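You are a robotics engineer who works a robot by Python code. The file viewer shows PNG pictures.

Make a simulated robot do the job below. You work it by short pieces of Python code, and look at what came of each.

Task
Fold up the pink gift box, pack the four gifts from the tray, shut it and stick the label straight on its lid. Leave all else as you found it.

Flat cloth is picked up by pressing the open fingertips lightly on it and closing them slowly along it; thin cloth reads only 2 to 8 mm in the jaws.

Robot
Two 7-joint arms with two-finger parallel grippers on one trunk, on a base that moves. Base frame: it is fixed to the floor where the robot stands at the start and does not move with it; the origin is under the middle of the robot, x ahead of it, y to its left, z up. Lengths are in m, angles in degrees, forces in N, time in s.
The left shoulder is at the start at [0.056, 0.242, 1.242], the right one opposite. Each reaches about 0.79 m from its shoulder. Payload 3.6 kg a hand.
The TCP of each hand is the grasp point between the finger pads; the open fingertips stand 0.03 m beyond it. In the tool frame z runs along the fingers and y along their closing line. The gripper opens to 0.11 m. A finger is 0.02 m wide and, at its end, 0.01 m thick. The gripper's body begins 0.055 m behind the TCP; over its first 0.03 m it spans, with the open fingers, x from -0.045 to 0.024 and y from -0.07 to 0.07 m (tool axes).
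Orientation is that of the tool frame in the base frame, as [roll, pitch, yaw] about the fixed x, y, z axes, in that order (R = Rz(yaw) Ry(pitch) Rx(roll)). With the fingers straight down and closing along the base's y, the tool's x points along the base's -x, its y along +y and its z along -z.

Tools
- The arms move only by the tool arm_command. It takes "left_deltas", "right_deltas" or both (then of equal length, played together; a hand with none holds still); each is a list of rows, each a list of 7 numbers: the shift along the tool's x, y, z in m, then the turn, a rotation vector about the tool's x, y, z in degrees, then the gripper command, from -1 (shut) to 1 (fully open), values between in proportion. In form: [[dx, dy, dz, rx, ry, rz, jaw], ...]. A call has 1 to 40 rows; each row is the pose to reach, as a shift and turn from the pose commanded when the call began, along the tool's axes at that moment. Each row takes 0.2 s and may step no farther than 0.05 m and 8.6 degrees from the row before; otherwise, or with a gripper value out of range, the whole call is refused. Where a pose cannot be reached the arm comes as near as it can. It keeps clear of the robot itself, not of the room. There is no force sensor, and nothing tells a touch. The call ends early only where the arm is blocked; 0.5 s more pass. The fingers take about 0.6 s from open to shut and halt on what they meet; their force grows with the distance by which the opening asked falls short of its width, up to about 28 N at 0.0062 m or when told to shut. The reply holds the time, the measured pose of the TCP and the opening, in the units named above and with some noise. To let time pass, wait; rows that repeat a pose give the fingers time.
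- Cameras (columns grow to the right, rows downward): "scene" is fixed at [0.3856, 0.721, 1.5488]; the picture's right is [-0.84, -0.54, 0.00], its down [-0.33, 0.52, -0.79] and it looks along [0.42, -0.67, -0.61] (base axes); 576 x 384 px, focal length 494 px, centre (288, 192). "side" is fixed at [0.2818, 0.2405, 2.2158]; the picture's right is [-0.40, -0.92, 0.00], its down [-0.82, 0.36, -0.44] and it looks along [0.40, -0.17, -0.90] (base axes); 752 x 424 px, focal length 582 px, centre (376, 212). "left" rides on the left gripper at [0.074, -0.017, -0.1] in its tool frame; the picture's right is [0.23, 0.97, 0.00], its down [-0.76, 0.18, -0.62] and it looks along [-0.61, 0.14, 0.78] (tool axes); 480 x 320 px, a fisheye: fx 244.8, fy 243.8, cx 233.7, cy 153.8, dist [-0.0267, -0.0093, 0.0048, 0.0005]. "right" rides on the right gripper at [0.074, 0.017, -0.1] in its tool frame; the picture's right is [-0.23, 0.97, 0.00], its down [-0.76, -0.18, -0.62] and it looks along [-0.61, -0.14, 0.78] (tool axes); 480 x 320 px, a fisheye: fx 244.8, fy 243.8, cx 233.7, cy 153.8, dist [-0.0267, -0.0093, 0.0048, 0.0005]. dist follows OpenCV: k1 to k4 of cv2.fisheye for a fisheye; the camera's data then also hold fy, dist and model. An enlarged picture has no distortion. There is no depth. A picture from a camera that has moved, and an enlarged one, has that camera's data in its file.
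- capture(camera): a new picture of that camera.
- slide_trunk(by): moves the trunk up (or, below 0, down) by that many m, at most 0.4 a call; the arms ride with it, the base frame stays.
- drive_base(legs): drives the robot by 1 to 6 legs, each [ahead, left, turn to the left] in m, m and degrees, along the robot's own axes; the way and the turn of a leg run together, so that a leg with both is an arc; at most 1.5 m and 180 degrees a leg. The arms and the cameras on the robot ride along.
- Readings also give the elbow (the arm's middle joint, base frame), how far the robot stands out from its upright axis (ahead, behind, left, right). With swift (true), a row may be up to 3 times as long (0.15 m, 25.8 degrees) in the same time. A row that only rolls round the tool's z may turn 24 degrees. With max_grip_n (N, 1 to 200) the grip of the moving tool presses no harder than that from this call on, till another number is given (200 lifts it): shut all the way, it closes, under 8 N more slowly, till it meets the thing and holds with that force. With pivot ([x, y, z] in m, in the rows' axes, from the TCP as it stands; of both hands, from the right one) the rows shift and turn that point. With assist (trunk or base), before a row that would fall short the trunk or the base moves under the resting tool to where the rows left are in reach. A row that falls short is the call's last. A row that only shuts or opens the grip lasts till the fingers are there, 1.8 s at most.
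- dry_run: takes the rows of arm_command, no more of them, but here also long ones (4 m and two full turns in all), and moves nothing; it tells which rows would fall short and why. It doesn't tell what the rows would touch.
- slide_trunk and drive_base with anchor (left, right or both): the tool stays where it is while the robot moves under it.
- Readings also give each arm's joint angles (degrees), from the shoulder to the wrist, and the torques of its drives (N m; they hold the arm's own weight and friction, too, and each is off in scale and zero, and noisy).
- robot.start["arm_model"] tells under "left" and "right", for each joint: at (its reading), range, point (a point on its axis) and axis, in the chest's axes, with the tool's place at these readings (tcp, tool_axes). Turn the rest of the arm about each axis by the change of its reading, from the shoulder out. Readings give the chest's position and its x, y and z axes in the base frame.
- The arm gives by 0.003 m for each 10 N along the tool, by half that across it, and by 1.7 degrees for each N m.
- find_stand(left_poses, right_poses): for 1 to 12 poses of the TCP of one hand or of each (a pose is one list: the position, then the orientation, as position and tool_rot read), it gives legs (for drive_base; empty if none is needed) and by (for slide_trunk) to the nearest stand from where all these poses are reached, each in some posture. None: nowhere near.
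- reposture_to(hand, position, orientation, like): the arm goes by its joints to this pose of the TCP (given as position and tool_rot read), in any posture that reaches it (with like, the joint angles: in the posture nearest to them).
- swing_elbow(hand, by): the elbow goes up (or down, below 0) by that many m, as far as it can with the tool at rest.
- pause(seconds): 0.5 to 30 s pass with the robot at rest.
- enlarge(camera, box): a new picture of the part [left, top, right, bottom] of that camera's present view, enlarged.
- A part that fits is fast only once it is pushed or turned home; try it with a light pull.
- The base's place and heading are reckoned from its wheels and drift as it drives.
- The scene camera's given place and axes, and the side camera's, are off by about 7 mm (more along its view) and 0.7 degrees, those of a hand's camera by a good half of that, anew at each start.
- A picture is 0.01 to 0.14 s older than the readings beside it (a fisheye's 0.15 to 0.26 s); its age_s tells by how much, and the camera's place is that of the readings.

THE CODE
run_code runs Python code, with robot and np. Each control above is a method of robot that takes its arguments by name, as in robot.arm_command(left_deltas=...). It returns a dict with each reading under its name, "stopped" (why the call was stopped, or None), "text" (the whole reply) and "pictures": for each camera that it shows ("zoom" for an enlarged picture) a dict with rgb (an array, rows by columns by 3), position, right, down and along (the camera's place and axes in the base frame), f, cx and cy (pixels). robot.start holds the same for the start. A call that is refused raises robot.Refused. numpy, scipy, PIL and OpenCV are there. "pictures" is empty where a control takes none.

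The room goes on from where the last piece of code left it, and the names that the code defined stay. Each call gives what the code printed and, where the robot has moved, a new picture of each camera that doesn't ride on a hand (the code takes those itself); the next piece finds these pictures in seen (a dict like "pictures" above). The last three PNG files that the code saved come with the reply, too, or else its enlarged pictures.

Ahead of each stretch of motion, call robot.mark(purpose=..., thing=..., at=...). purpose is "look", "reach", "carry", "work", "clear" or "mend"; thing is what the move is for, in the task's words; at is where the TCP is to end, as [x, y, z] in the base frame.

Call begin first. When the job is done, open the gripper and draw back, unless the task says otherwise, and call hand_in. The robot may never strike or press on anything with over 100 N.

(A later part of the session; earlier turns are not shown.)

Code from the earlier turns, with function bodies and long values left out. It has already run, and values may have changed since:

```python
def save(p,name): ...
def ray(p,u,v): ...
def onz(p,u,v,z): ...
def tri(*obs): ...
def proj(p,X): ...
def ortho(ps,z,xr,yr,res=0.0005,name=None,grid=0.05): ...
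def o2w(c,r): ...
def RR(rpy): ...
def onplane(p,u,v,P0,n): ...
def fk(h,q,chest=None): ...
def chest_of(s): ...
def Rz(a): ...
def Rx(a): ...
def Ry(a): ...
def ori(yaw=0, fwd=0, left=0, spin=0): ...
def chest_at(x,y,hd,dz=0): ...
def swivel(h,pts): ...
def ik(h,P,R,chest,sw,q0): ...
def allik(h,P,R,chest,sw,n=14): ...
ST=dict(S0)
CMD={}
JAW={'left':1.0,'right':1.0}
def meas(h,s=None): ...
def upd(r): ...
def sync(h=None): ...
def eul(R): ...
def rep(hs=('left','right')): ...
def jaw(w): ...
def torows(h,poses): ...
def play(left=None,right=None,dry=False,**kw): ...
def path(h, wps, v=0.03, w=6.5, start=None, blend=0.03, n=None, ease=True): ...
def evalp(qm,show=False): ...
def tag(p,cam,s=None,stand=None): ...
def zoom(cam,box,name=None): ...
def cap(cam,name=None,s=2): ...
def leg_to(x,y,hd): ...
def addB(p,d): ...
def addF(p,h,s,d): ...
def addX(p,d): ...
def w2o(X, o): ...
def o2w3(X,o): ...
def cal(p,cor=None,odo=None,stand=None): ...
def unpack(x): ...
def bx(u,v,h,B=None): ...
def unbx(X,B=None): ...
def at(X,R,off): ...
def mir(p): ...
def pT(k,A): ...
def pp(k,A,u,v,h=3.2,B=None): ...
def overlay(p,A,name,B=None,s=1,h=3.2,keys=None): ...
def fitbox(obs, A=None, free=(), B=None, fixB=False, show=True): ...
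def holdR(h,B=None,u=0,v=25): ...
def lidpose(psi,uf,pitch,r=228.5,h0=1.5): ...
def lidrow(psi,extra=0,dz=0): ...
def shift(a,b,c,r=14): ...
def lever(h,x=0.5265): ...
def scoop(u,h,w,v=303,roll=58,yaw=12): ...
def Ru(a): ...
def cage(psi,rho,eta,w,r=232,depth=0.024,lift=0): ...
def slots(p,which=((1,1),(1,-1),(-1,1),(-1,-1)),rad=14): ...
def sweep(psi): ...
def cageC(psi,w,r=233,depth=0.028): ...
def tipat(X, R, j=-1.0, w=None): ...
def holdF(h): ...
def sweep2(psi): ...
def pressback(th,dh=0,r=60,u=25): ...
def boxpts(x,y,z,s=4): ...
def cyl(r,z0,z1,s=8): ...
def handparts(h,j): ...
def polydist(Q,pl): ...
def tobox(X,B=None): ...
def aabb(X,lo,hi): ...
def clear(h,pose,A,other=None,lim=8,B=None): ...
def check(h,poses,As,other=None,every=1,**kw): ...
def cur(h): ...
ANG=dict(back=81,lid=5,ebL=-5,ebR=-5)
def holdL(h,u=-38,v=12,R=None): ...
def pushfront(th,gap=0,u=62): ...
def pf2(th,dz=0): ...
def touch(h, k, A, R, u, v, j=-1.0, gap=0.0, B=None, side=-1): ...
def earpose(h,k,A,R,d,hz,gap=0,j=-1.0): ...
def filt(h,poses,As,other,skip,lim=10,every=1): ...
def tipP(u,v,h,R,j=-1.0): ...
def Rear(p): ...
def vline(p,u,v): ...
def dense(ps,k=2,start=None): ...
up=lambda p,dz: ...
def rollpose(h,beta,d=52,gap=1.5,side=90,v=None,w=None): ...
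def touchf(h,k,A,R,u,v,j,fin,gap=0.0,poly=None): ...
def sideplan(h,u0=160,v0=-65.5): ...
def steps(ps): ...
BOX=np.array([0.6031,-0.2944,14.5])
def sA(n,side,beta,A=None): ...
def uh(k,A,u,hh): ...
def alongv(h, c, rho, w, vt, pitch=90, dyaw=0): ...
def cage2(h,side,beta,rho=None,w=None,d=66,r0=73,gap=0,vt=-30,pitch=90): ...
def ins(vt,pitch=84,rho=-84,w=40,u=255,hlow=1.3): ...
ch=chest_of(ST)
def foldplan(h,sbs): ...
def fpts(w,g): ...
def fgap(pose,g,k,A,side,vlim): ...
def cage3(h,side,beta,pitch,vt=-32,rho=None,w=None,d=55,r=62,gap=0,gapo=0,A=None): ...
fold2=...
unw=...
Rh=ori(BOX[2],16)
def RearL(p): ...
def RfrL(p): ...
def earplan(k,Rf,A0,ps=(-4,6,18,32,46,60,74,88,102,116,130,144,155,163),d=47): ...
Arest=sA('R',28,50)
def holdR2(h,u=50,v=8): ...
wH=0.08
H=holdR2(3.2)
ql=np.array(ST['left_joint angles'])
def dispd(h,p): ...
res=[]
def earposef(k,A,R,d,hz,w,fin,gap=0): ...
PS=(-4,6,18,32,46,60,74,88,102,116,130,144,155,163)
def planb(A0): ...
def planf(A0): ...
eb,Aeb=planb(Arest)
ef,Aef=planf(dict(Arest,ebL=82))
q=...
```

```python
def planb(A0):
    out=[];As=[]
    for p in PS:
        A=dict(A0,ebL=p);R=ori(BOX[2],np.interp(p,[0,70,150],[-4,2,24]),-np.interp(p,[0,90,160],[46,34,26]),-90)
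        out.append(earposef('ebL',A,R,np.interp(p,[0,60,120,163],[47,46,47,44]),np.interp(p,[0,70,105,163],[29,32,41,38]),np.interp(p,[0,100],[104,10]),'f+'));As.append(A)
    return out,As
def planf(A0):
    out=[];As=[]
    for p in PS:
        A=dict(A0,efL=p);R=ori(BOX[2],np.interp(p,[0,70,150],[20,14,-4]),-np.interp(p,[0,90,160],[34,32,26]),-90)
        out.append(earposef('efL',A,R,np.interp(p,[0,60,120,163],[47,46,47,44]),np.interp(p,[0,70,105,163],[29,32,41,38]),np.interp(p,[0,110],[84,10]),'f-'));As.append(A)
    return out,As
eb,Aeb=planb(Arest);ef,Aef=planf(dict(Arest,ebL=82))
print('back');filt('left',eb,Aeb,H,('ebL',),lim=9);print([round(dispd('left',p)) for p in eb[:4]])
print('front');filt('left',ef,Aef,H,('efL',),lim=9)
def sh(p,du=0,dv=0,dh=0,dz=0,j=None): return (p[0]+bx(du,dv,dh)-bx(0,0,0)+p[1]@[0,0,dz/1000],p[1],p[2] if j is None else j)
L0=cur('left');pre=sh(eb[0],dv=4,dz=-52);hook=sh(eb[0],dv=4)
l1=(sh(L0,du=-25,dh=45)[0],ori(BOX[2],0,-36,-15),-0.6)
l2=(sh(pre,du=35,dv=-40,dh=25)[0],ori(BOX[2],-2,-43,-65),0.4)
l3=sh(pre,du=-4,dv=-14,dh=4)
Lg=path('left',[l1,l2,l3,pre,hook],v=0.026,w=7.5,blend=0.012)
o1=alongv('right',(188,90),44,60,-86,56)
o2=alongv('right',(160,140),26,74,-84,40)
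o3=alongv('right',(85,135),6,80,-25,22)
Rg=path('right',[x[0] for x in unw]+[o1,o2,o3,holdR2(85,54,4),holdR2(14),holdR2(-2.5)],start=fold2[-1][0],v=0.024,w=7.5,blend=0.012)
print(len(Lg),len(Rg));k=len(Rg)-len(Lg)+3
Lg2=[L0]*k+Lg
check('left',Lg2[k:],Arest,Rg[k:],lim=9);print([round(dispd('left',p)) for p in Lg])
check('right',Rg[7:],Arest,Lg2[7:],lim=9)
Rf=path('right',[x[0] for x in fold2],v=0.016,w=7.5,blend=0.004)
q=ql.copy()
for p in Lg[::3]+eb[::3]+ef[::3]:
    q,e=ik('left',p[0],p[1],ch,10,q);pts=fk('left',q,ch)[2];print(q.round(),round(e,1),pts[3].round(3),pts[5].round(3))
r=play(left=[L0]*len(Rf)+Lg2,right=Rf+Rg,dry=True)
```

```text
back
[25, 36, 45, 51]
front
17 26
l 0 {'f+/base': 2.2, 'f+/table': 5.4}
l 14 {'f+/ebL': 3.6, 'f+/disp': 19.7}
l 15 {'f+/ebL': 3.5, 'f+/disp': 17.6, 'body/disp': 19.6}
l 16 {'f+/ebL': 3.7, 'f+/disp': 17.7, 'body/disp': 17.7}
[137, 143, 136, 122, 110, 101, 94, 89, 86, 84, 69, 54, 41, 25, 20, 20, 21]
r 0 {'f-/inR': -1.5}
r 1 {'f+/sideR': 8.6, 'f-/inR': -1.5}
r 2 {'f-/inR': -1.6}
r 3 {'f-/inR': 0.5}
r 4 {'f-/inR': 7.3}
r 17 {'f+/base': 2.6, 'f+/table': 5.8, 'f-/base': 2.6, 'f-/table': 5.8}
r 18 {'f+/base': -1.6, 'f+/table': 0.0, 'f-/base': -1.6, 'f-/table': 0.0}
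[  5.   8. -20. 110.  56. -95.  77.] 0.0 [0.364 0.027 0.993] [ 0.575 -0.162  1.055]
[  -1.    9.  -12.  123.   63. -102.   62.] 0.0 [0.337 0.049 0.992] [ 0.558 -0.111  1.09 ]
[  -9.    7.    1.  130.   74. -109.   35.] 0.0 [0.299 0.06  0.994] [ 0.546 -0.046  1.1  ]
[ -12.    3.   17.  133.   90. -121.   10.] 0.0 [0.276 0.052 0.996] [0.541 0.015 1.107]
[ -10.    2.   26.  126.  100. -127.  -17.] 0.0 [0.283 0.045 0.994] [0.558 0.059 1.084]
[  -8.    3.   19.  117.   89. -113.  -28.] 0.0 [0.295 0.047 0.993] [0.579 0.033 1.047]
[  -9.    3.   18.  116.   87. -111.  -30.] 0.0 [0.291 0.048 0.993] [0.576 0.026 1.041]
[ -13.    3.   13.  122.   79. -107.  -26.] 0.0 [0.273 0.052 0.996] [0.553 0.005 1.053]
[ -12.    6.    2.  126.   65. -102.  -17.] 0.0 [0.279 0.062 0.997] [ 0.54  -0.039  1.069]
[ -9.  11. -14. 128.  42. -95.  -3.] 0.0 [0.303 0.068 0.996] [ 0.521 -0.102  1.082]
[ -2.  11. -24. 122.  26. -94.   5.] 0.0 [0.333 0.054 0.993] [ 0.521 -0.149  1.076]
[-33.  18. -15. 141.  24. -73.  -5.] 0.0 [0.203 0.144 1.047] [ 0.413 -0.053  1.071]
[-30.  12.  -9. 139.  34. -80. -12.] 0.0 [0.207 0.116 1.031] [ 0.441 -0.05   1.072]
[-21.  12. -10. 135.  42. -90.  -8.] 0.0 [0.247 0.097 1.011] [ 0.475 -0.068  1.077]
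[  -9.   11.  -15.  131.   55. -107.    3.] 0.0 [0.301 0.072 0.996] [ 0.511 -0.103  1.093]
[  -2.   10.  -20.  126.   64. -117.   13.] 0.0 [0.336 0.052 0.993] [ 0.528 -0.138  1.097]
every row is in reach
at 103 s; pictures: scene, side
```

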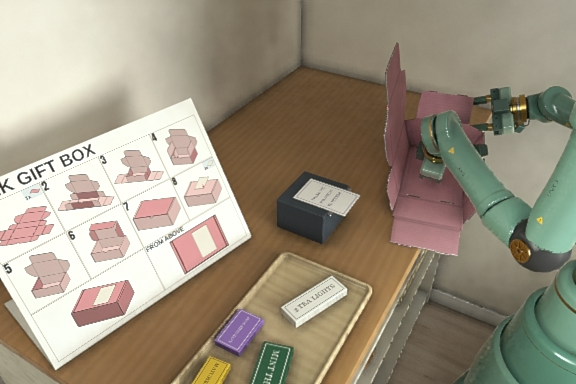

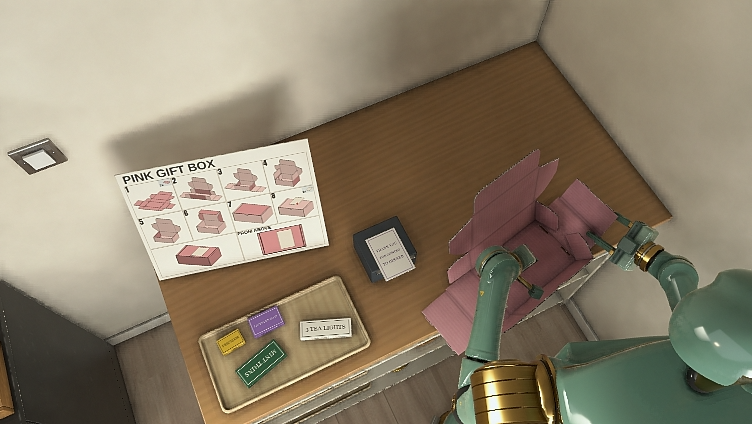

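```python
robot.mark(purpose='work',thing='right side wall of the pink gift box',at=[float(x) for x in Rf[-1][0]])
r=play(right=Rf);rep(('right',))
for i in range(3):
    upd(robot.pause(seconds=1.0));print(ST['right_joint torques'])
A=fold2[-1][1]
cr=cap('right','cr.png');overlay(cr,A,'cr.png',s=2,keys=['sideR','spR','inR','front','efR'])
cl=cap('left','cl.png');overlay(cl,A,'cl.png',s=2)
```

```text
right P [ 0.5747 -0.4303  0.9542] err mm [-2.5  1.2 -3.1] rot err [ 0.7 -0.1 -0.5] open 0.0509 
    q [  -5.   11.  -20.  116.   36.  -45. -126.] elb [0.1218, -0.485, 0.9943] tq [10.41, 0.75, 2.68, 5.99, -0.41, 1.23, -0.65]
[10.14, 1.21, 3.46, 6.33, -0.47, 1.18, -0.64]
[10.07, 1.41, 3.58, 6.6, -0.45, 1.16, -0.57]
[9.61, 1.15, 3.44, 6.32, -0.52, 1.11, -0.58]
at 109 s; pictures: scene, side, cr.png, cl.png
```

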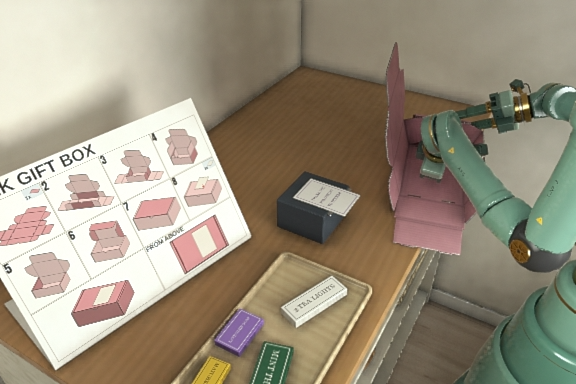

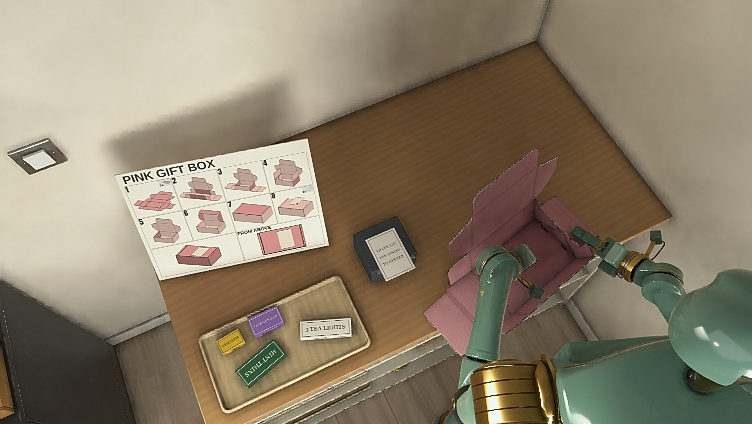

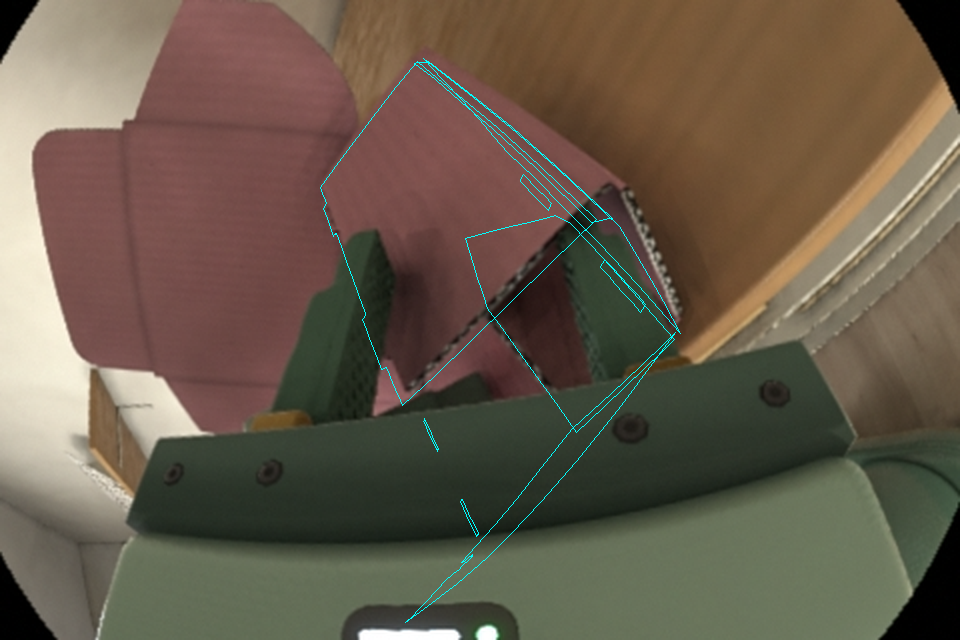

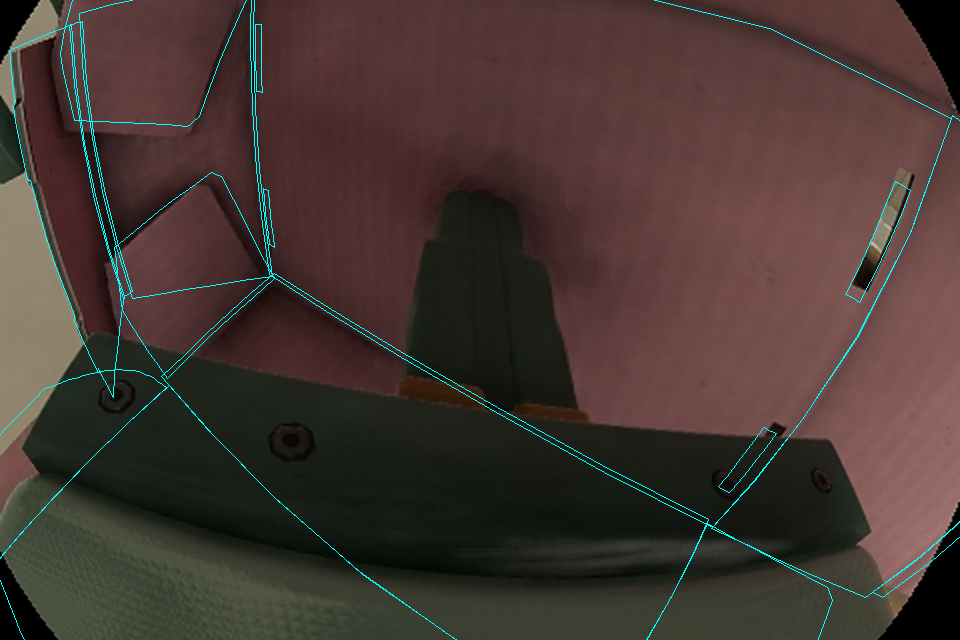

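```python
Lg=path('left',[l1,l2,l3,pre],v=0.026,w=7.5,blend=0.012)
Lg2=[L0]*k+Lg;print(len(Lg2),len(Rg))
robot.mark(purpose='reach',thing='back left ear of the pink gift box',at=[float(x) for x in pre[0]])
r=play(left=Lg2,right=Rg);rep()
sa=zoom('side',[410,135,650,365],'sa.png');overlay(sa,Arest,'sa.png',s=2)
cr=cap('right','cr.png');overlay(cr,Arest,'cr.png',s=2)
cl=cap('left','cl.png');overlay(cl,Arest,'cl.png',s=2)
```

```text
27 26
left P [ 0.5965 -0.0692  0.9457] err mm [1.3 2.3 0.5] rot err [-0.3 -0.2  0.3] open 0.1039 
    q [-18.  33.   9. 122.  95. -84. -26.] elb [0.3186, 0.1966, 1.0507] tq [4.46, 6.31, 2.52, 5.43, 0.49, 0.41, -0.01]
right P [ 0.6222 -0.3405  0.8941] err mm [-2.5 -0.   5. ] rot err [-0.  -0.   0.2] open 0.0802 
    q [  34.    2.  -51.   85.   53. -105.   50.] elb [0.3204, -0.4947, 1.0403] tq [7.1, -2.34, 0.57, 1.02, 0.09, -0.01, 0.01]
at 117 s; pictures: scene, side, sa.png, cr.png, cl.png
```

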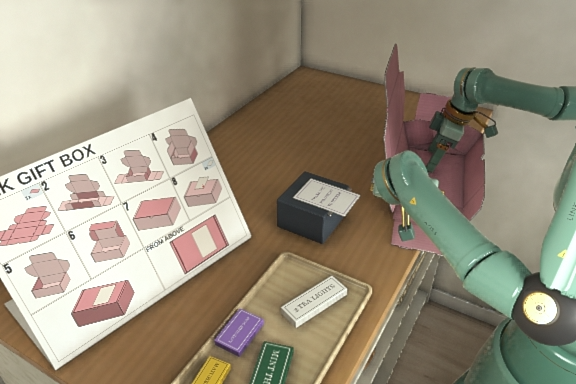

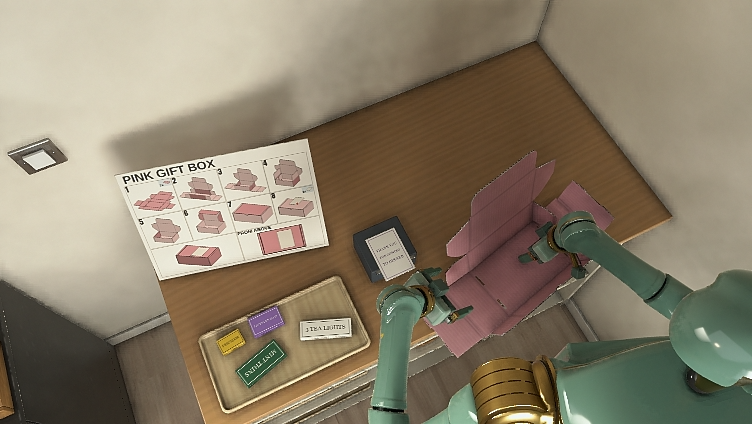

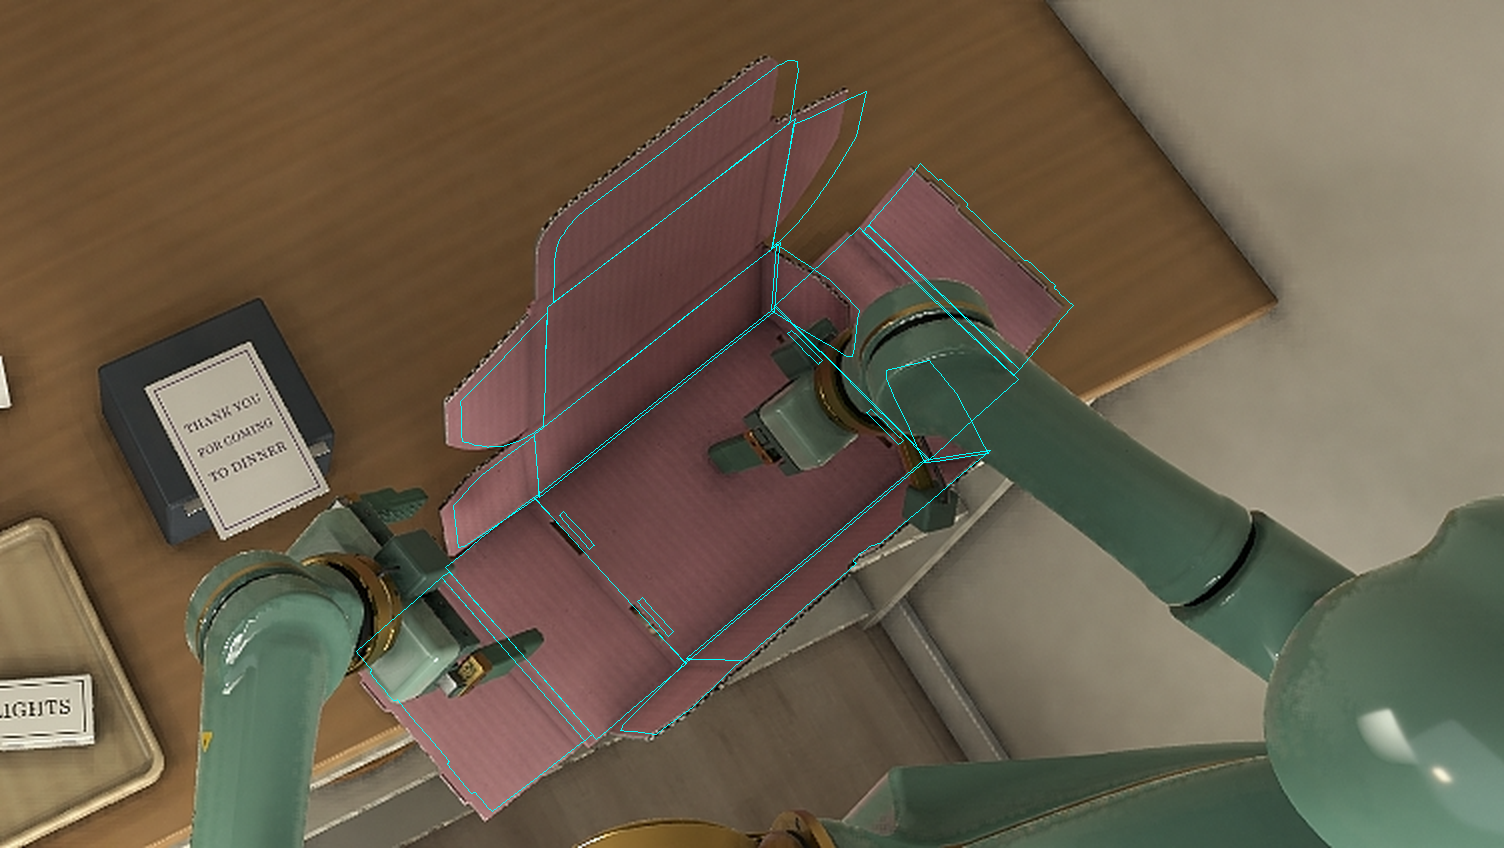

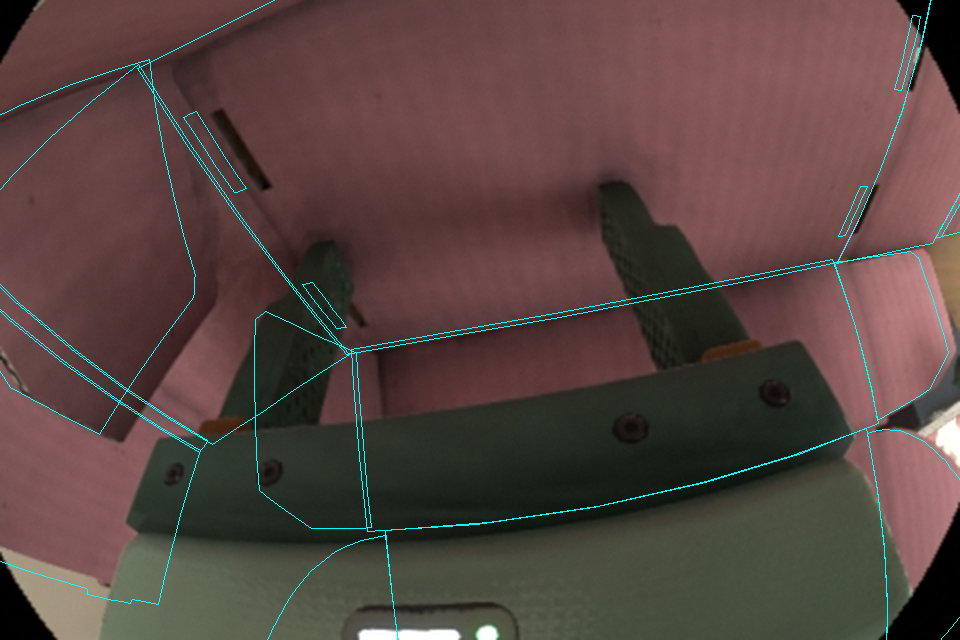

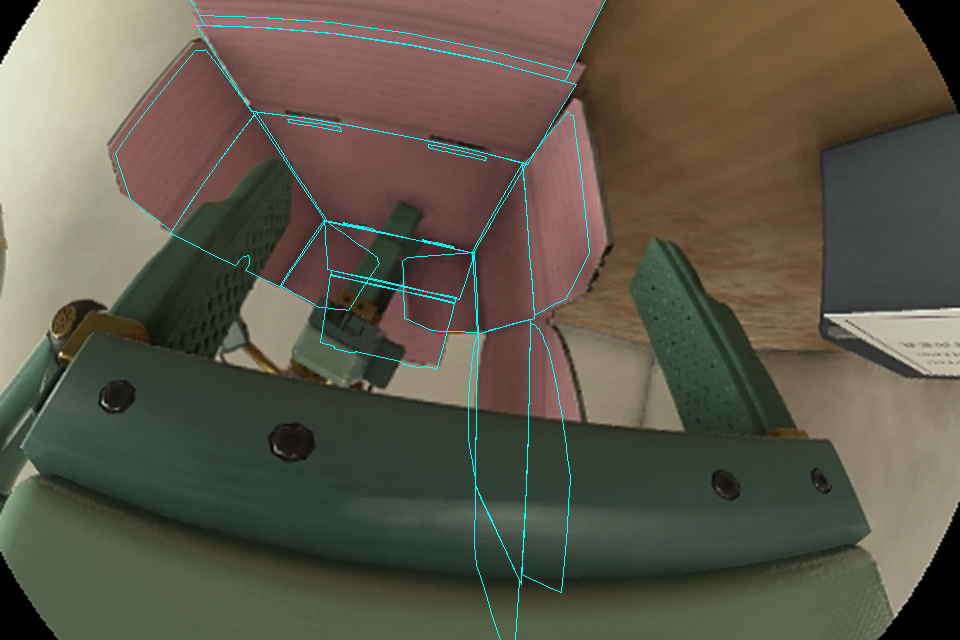

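```python
obs=[(sa,'inL',(-274,-65.5),(486/2-.25,821/2-.25)),(sa,'wR',(170.7,257),(847/2-.25,91/2-.25)),(sa,'inR',(274,65.5),(912/2-.25,167/2-.25)),(sa,'inR',(274,-65.5),(1064/2-.25,307/2-.25)),
 (sa,'sideR',(191.6,72.5),(848/2-.25,234/2-.25)),(sa,'front',(110.1,-149),(985/2-.25,455/2-.25)),(sa,'lid',(-102.4,288),(535/2-.25,305/2-.25)),
 (cr,'base',(106.7,-37.6),(242/2-.25,150/2-.25)),(cr,'base',(-106.7,37.6),(866/2-.25,209/2-.25)),(cl,'base',(-106.7,-37.6),(312/2-.25,117/2-.25)),(cl,'base',(-106.7,37.6),(458/2-.25,143/2-.25)),
 (cl,'ebL',(-172,74.5),(574/2-.25,101/2-.25)),(cl,'efL',(-172,-74.5),(201/2-.25,41/2-.25))]
B,A=fitbox(obs,Arest,free=('sideR','inR','front','back','lid','ebL','efL'));BOX=B.copy()
ANG.update(A);Arest=dict(A)
overlay(sa,Arest,'sa.png',s=2);overlay(cl,Arest,'cl.png',s=2);overlay(cr,Arest,'cr.png',s=2)
```

```text
box [ 0.6024 -0.2869 15.1885] {'sideR': 20.0, 'inR': 30.1, 'front': 67.7, 'back': 74.1, 'lid': 3.1, 'ebL': -4.9, 'efL': -4.2} res [ 0.2  0.1  0.1  0.1  0.1  0.6  0.3  0.1  0.1 -0.6 -1.7  0.8 -3.2  3.1 -0.6  0.8 -0.5  0.7 -0.3  1.   0.1  1.5 -0.   0.2 -0.2  0.5]
at 117 s; pictures: sa.png, cl.png, cr.png
```

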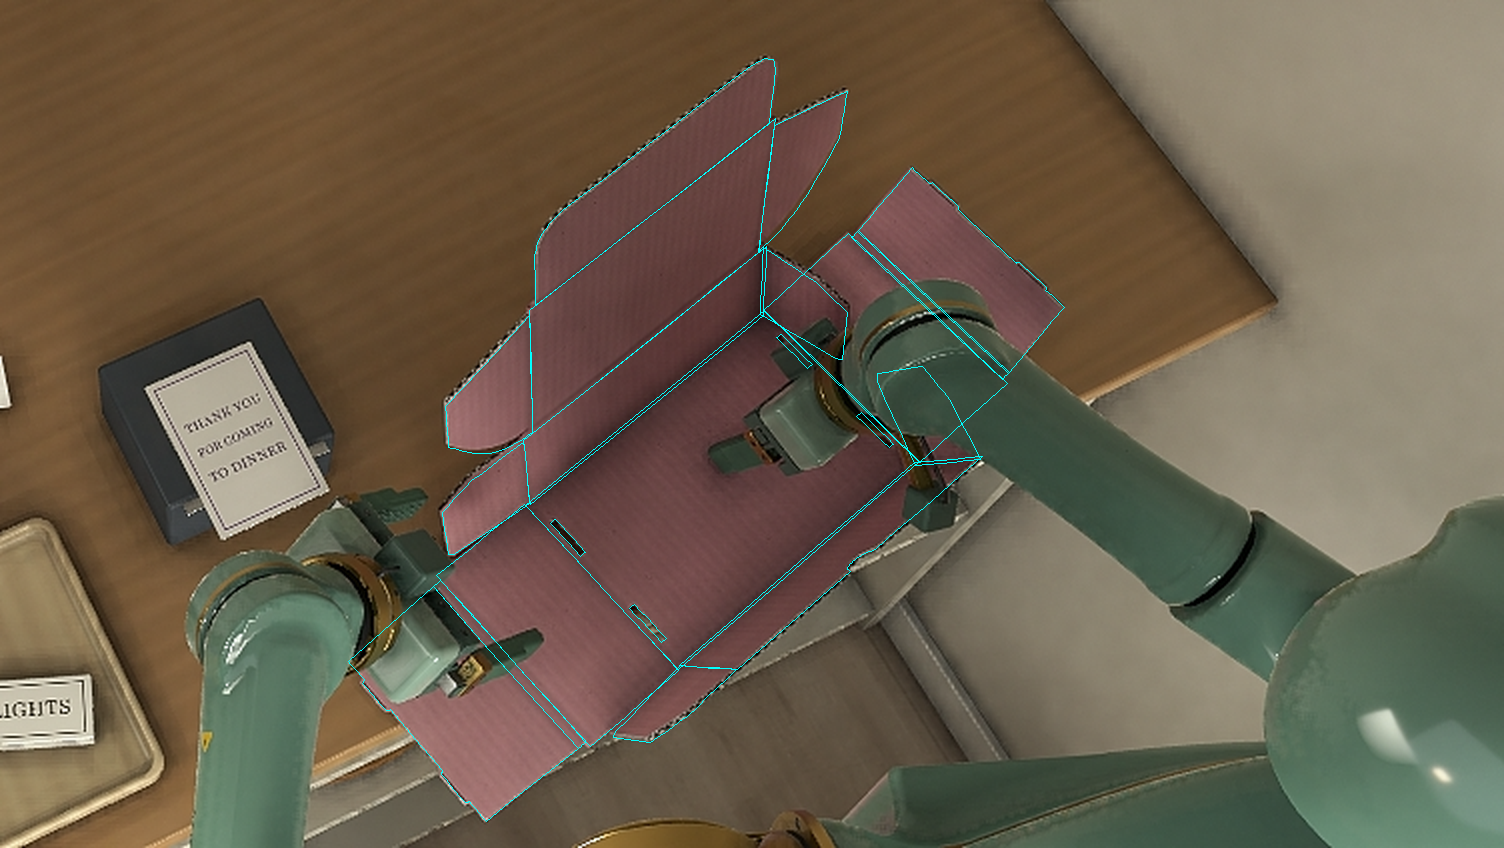

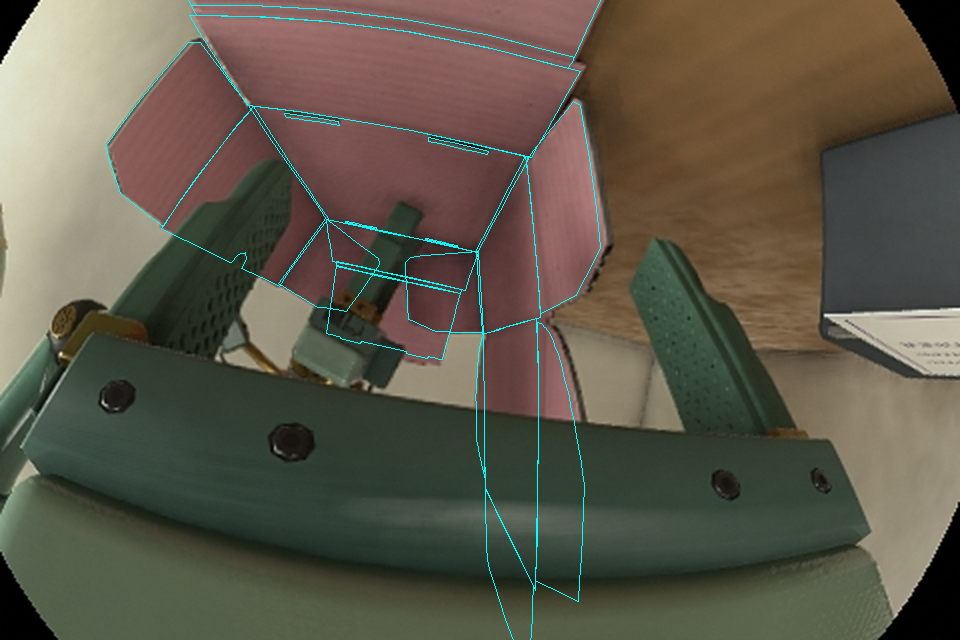

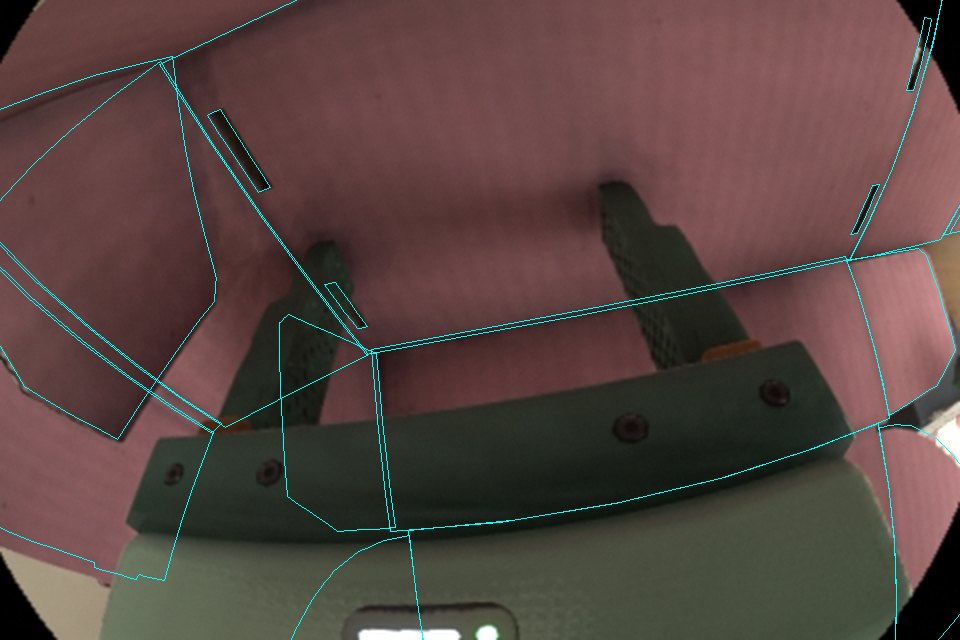

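```python
eb,Aeb=planb(Arest);A1=dict(Arest,ebL=81);ef,Aef=planf(A1)
H=(CMD['right'][0]+[0,0,-0.0015],CMD['right'][1],JAW['right'])
s1=path('left',[sh(eb[0],dv=4,dz=-25),sh(eb[0],dv=3)],v=0.02,blend=0.004)
s2=path('left',eb[1:],start=s1[-1],v=0.013,w=6,blend=0.003)
preF=sh(ef[0],dv=-5,dz=-56,du=-6)
t1=(sh(eb[8],du=-28,dv=-14,dh=4)[0],ori(BOX[2],14,-32,-90),-0.6)
t2=sh(preF,du=0,dv=34,j=0.2)
s3=path('left',[sh(eb[11],dv=-3),sh(eb[9],dv=-3),t1,t2,preF],start=s2[-1],v=0.026,w=7,blend=0.01)
print(len(s1),len(s2),len(s3))
check('left',s1,Arest,H,lim=6);filt('left',eb,Aeb,H,('ebL',),lim=9);print([round(dispd('left',p)) for p in s1+s2[:3]])
check('left',s3,A1,H,lim=7)
r=play(left=s1+s2+s3,right=[H],dry=True)
```

```text
4 12 10
l 0 {'f+/ebL': 3.0}
l 1 {'f+/ebL': 2.4}
l 2 {'f+/ebL': 1.8, 'f+/disp': 19.7}
l 3 {'f+/ebL': 1.9, 'f+/disp': 19.6}
[22, 21, 21, 22, 30, 48, 58]
l 1 {'f+/ebL': -1.6}
l 2 {'f+/ebL': -1.5, 'f-/ebL': 0.8}
l 3 {'f+/ebL': 5.7}
left hand would fall short: row 23, 24, 25, 26 (row 23: joint 4 at its end (1 is at the shoulder); short by 0.026 m and 2.0 degrees; the last pose is in reach with the trunk moved by 0.05 m; with assist the robot looks for a place from which the rows are in reach)
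at 117 s; pictures: scene, side
```

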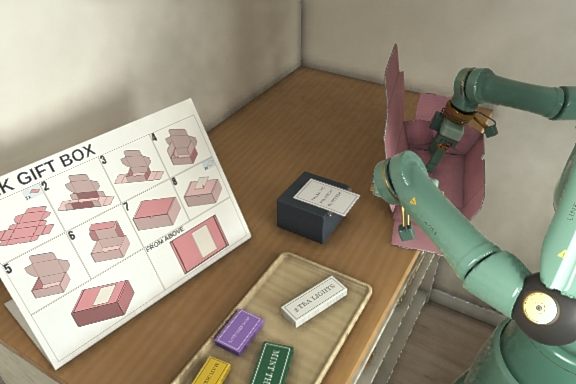

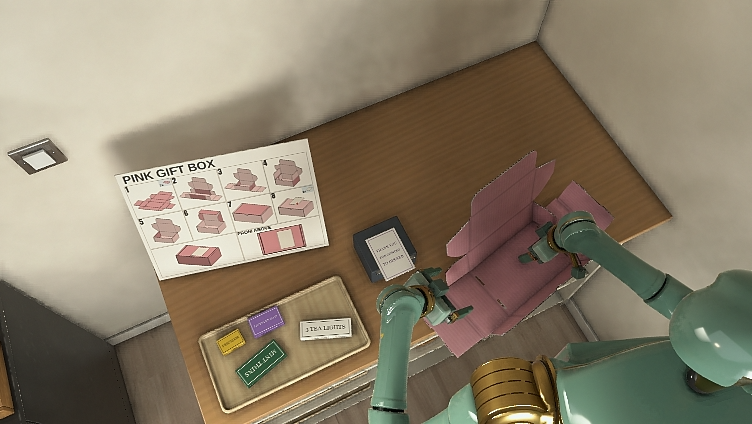

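```python
def planf(A0):
    out=[];As=[]
    for p in PS:
        A=dict(A0,efL=p);R=ori(BOX[2],np.interp(p,[0,70,150],[12,12,-4]),-np.interp(p,[0,90,160],[36,32,26]),-90)
        out.append(earposef('efL',A,R,np.interp(p,[0,60,120,163],[49,46,47,44]),np.interp(p,[0,70,105,163],[24,31,41,38]),np.interp(p,[0,20,115],[108,96,10]),'f-'));As.append(A)
    return out,As
ef,Aef=planf(A1)
preF=sh(ef[0],dv=-4,du=-38,dh=-3)
t1=(sh(eb[8],du=-30,dv=-10,dh=-4)[0],ori(BOX[2],12,-34,-90),-0.5)
t2=sh(preF,du=-1,dv=26,j=0.5)
s3=path('left',[sh(eb[11],dv=-3),sh(eb[9],dv=-3),t1,t2,preF],start=s2[-1],v=0.026,w=7,blend=0.008)
check('left',s3,A1,H,lim=7);filt('left',ef,Aef,H,('efL',),lim=9)
s4=path('left',[sh(ef[0],dv=-4)],start=preF,v=0.02)
s5=path('left',ef[1:],start=s4[-1],v=0.013,w=6,blend=0.003)
r=play(left=s1+s2+s3+s4+s5,right=[H],dry=True)
```

```text
l 1 {'f+/ebL': -1.5}
l 2 {'f+/ebL': -1.6, 'f-/ebL': 0.6}
l 6 {'f+/ebL': 8.8}
l 7 {'f+/ebL': 2.9}
every row is in reach
at 117 s; pictures: scene, side
```

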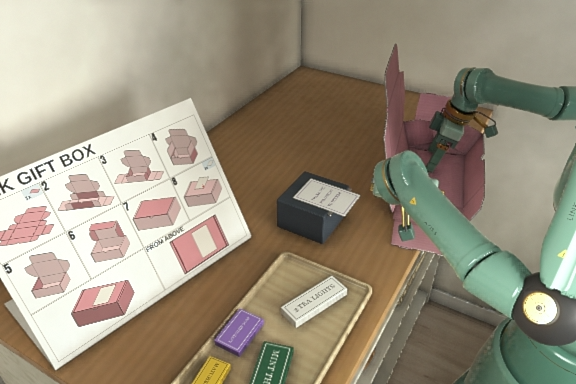

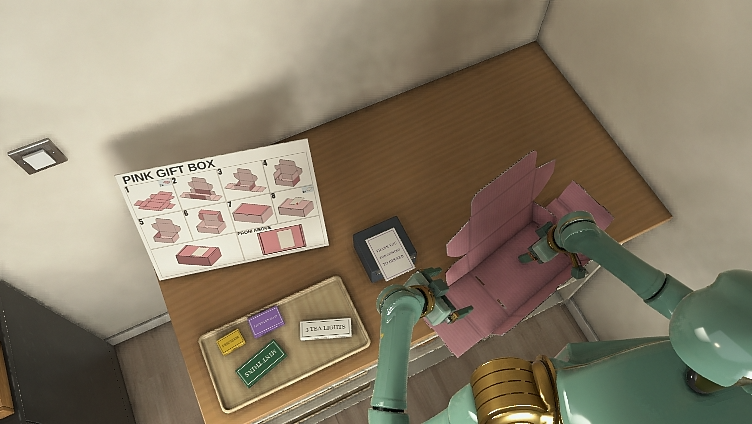

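```python
robot.mark(purpose='work',thing='back left ear of the pink gift box',at=[float(x) for x in s2[-1][0]])
r=play(left=s1+s2,right=[H]);rep()
A=dict(Arest,ebL=163)
sa=zoom('side',[410,135,650,365],'sa.png');overlay(sa,A,'sa.png',s=2)
cr=cap('right','cr.png');overlay(cr,A,'cr.png',s=2)
cl=cap('left','cl.png');overlay(cl,A,'cl.png',s=2)
```

```text
left P [ 0.6212 -0.1937  0.9231] err mm [-0.2  5.   2.4] rot err [-0.2 -0.1 -0.1] open 0.01 
    q [ -3.   8. -20. 123.  27. -95.   1.] elb [0.3247, 0.0443, 0.9917] tq [6.55, 0.13, -0.14, 6.91, -0.13, 0.22, 0.02]
right P [ 0.6216 -0.3408  0.8937] err mm [-3.1 -0.3  6.1] rot err [ 0.1 -0.3 -0. ] open 0.08 
    q [  34.    2.  -51.   85.   53. -105.   50.] elb [0.3204, -0.491, 1.0403] tq [6.52, -0.71, 0.36, -0.16, 0.06, -0.45, -0.15]
at 120 s; pictures: scene, side, sa.png, cr.png, cl.png
```

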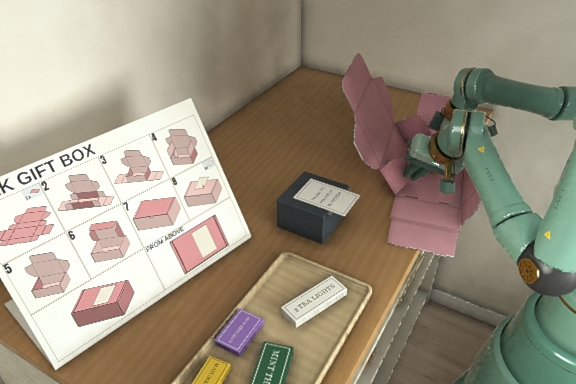

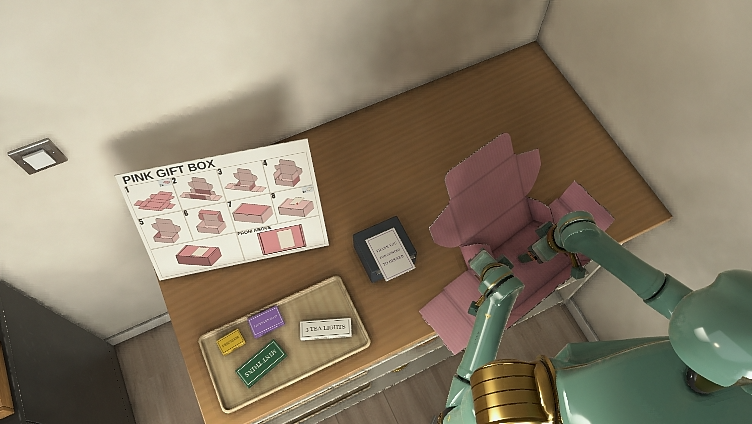

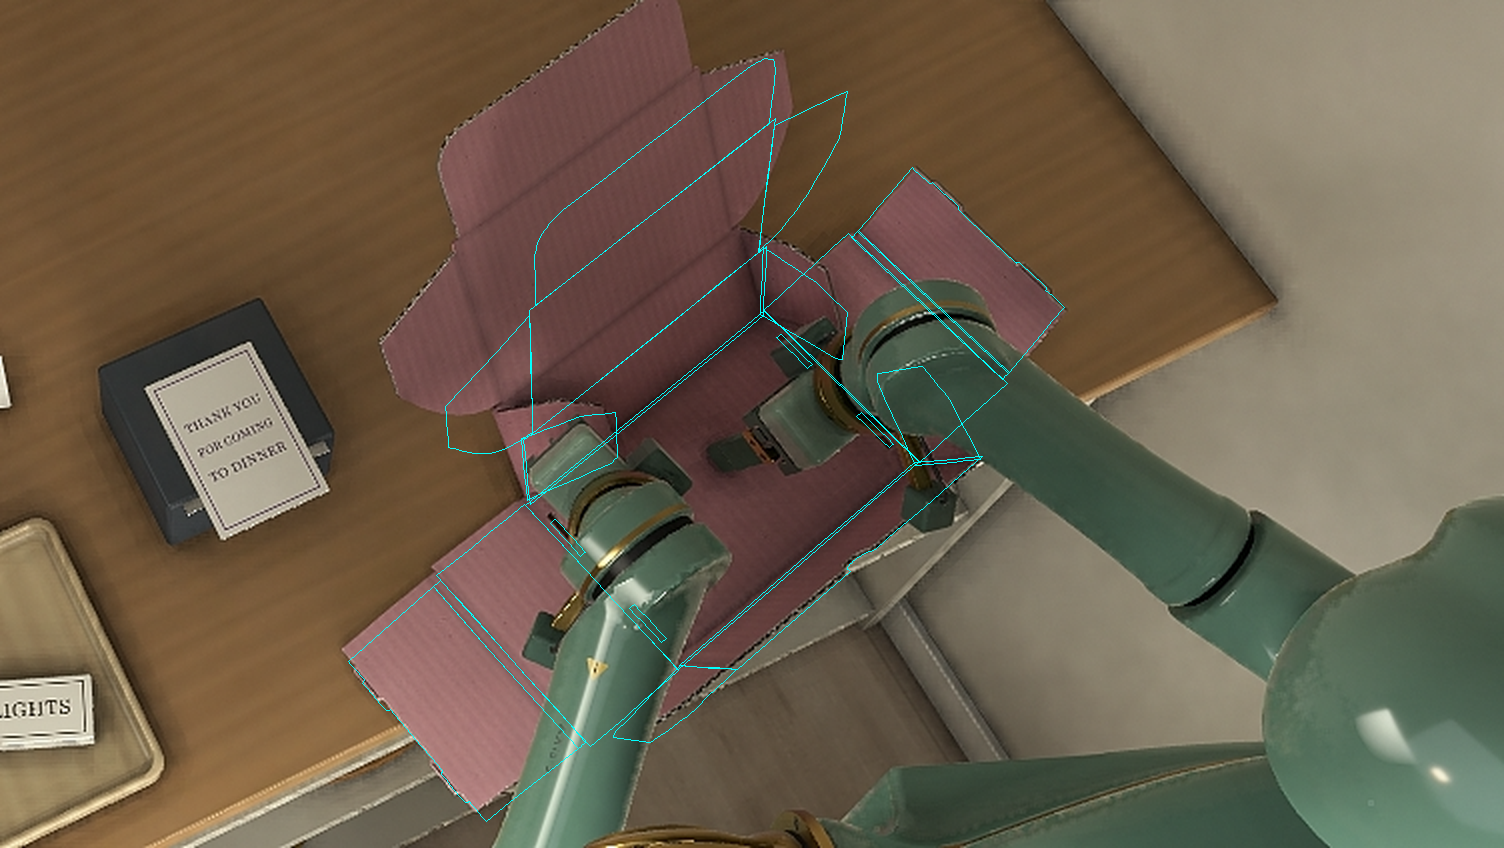

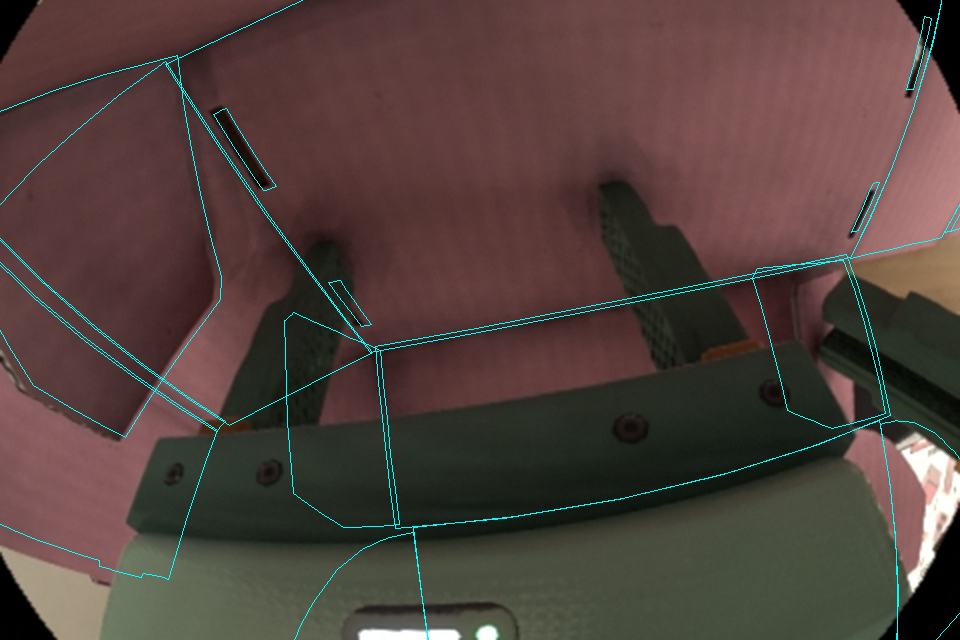

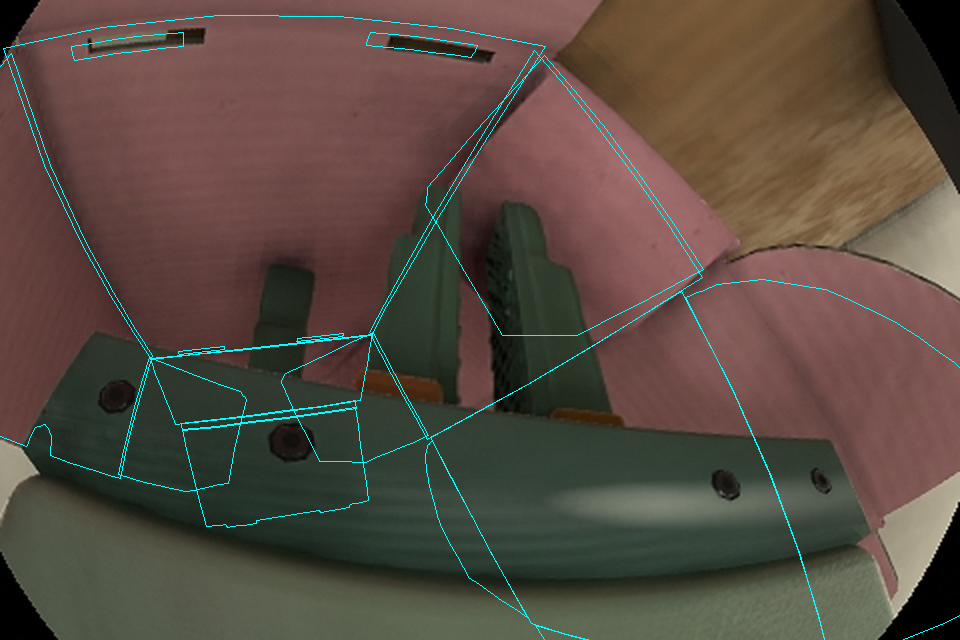

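```python
def o2x(p,k,uv,c,r): return (p,k,uv,(c/2-.25,r/2-.25))
obs=[o2x(sa,'inL',(-274,-65.5),479,811),o2x(sa,'inL',(-274,65.5),342,650),o2x(sa,'wR',(170.7,257),783,50),o2x(sa,'wL',(-170.7,257),380,343),o2x(sa,'wL',(-170.7,210.3),396,394),o2x(sa,'back',(-110.1,149),497,409),
 o2x(cr,'base',(106.7,-37.6),242,150),o2x(cl,'base',(-106.7,-37.6),148,42),o2x(cl,'base',(-106.7,37.6),440,49),o2x(cl,'back',(-110.1,149,1.6),738,243),o2x(sa,'ebL',(-152.3,144),566,400),o2x(sa,'ebL',(-176.9,131.3),604,406)]
B,A=fitbox(obs,dict(Arest,ebL=140,back=55),free=('back','lid','ebL'));BOX=B.copy()
overlay(sa,A,'sa.png',s=2);overlay(cl,A,'cl.png',s=2)
pm=(meas('left')[0],meas('left')[1],JAW['left']);print(clear('left',pm,A,None,lim=10),unbx(pm[0]+pm[1]@[0,0.01,0.03]))
```

```text
box [ 0.6048 -0.2875 13.7398] {'back': 55.0, 'lid': 3.5, 'ebL': 142.8} res [-1.9 -0.6  0.5 -1.2 -0.4  0.2 -0.3 -0.4  2.3  1.8 -0.4  1.6  0.5  0.2 -0.9  0.6 -0.5  1.  -1.6  0.5 -3.5  0.1 -0.5  0.1]
{'f+/ebL': 0.0, 'f-/ebL': 6.1} [-77.4485  59.822   42.1923]
at 120 s; pictures: sa.png, cl.png
```

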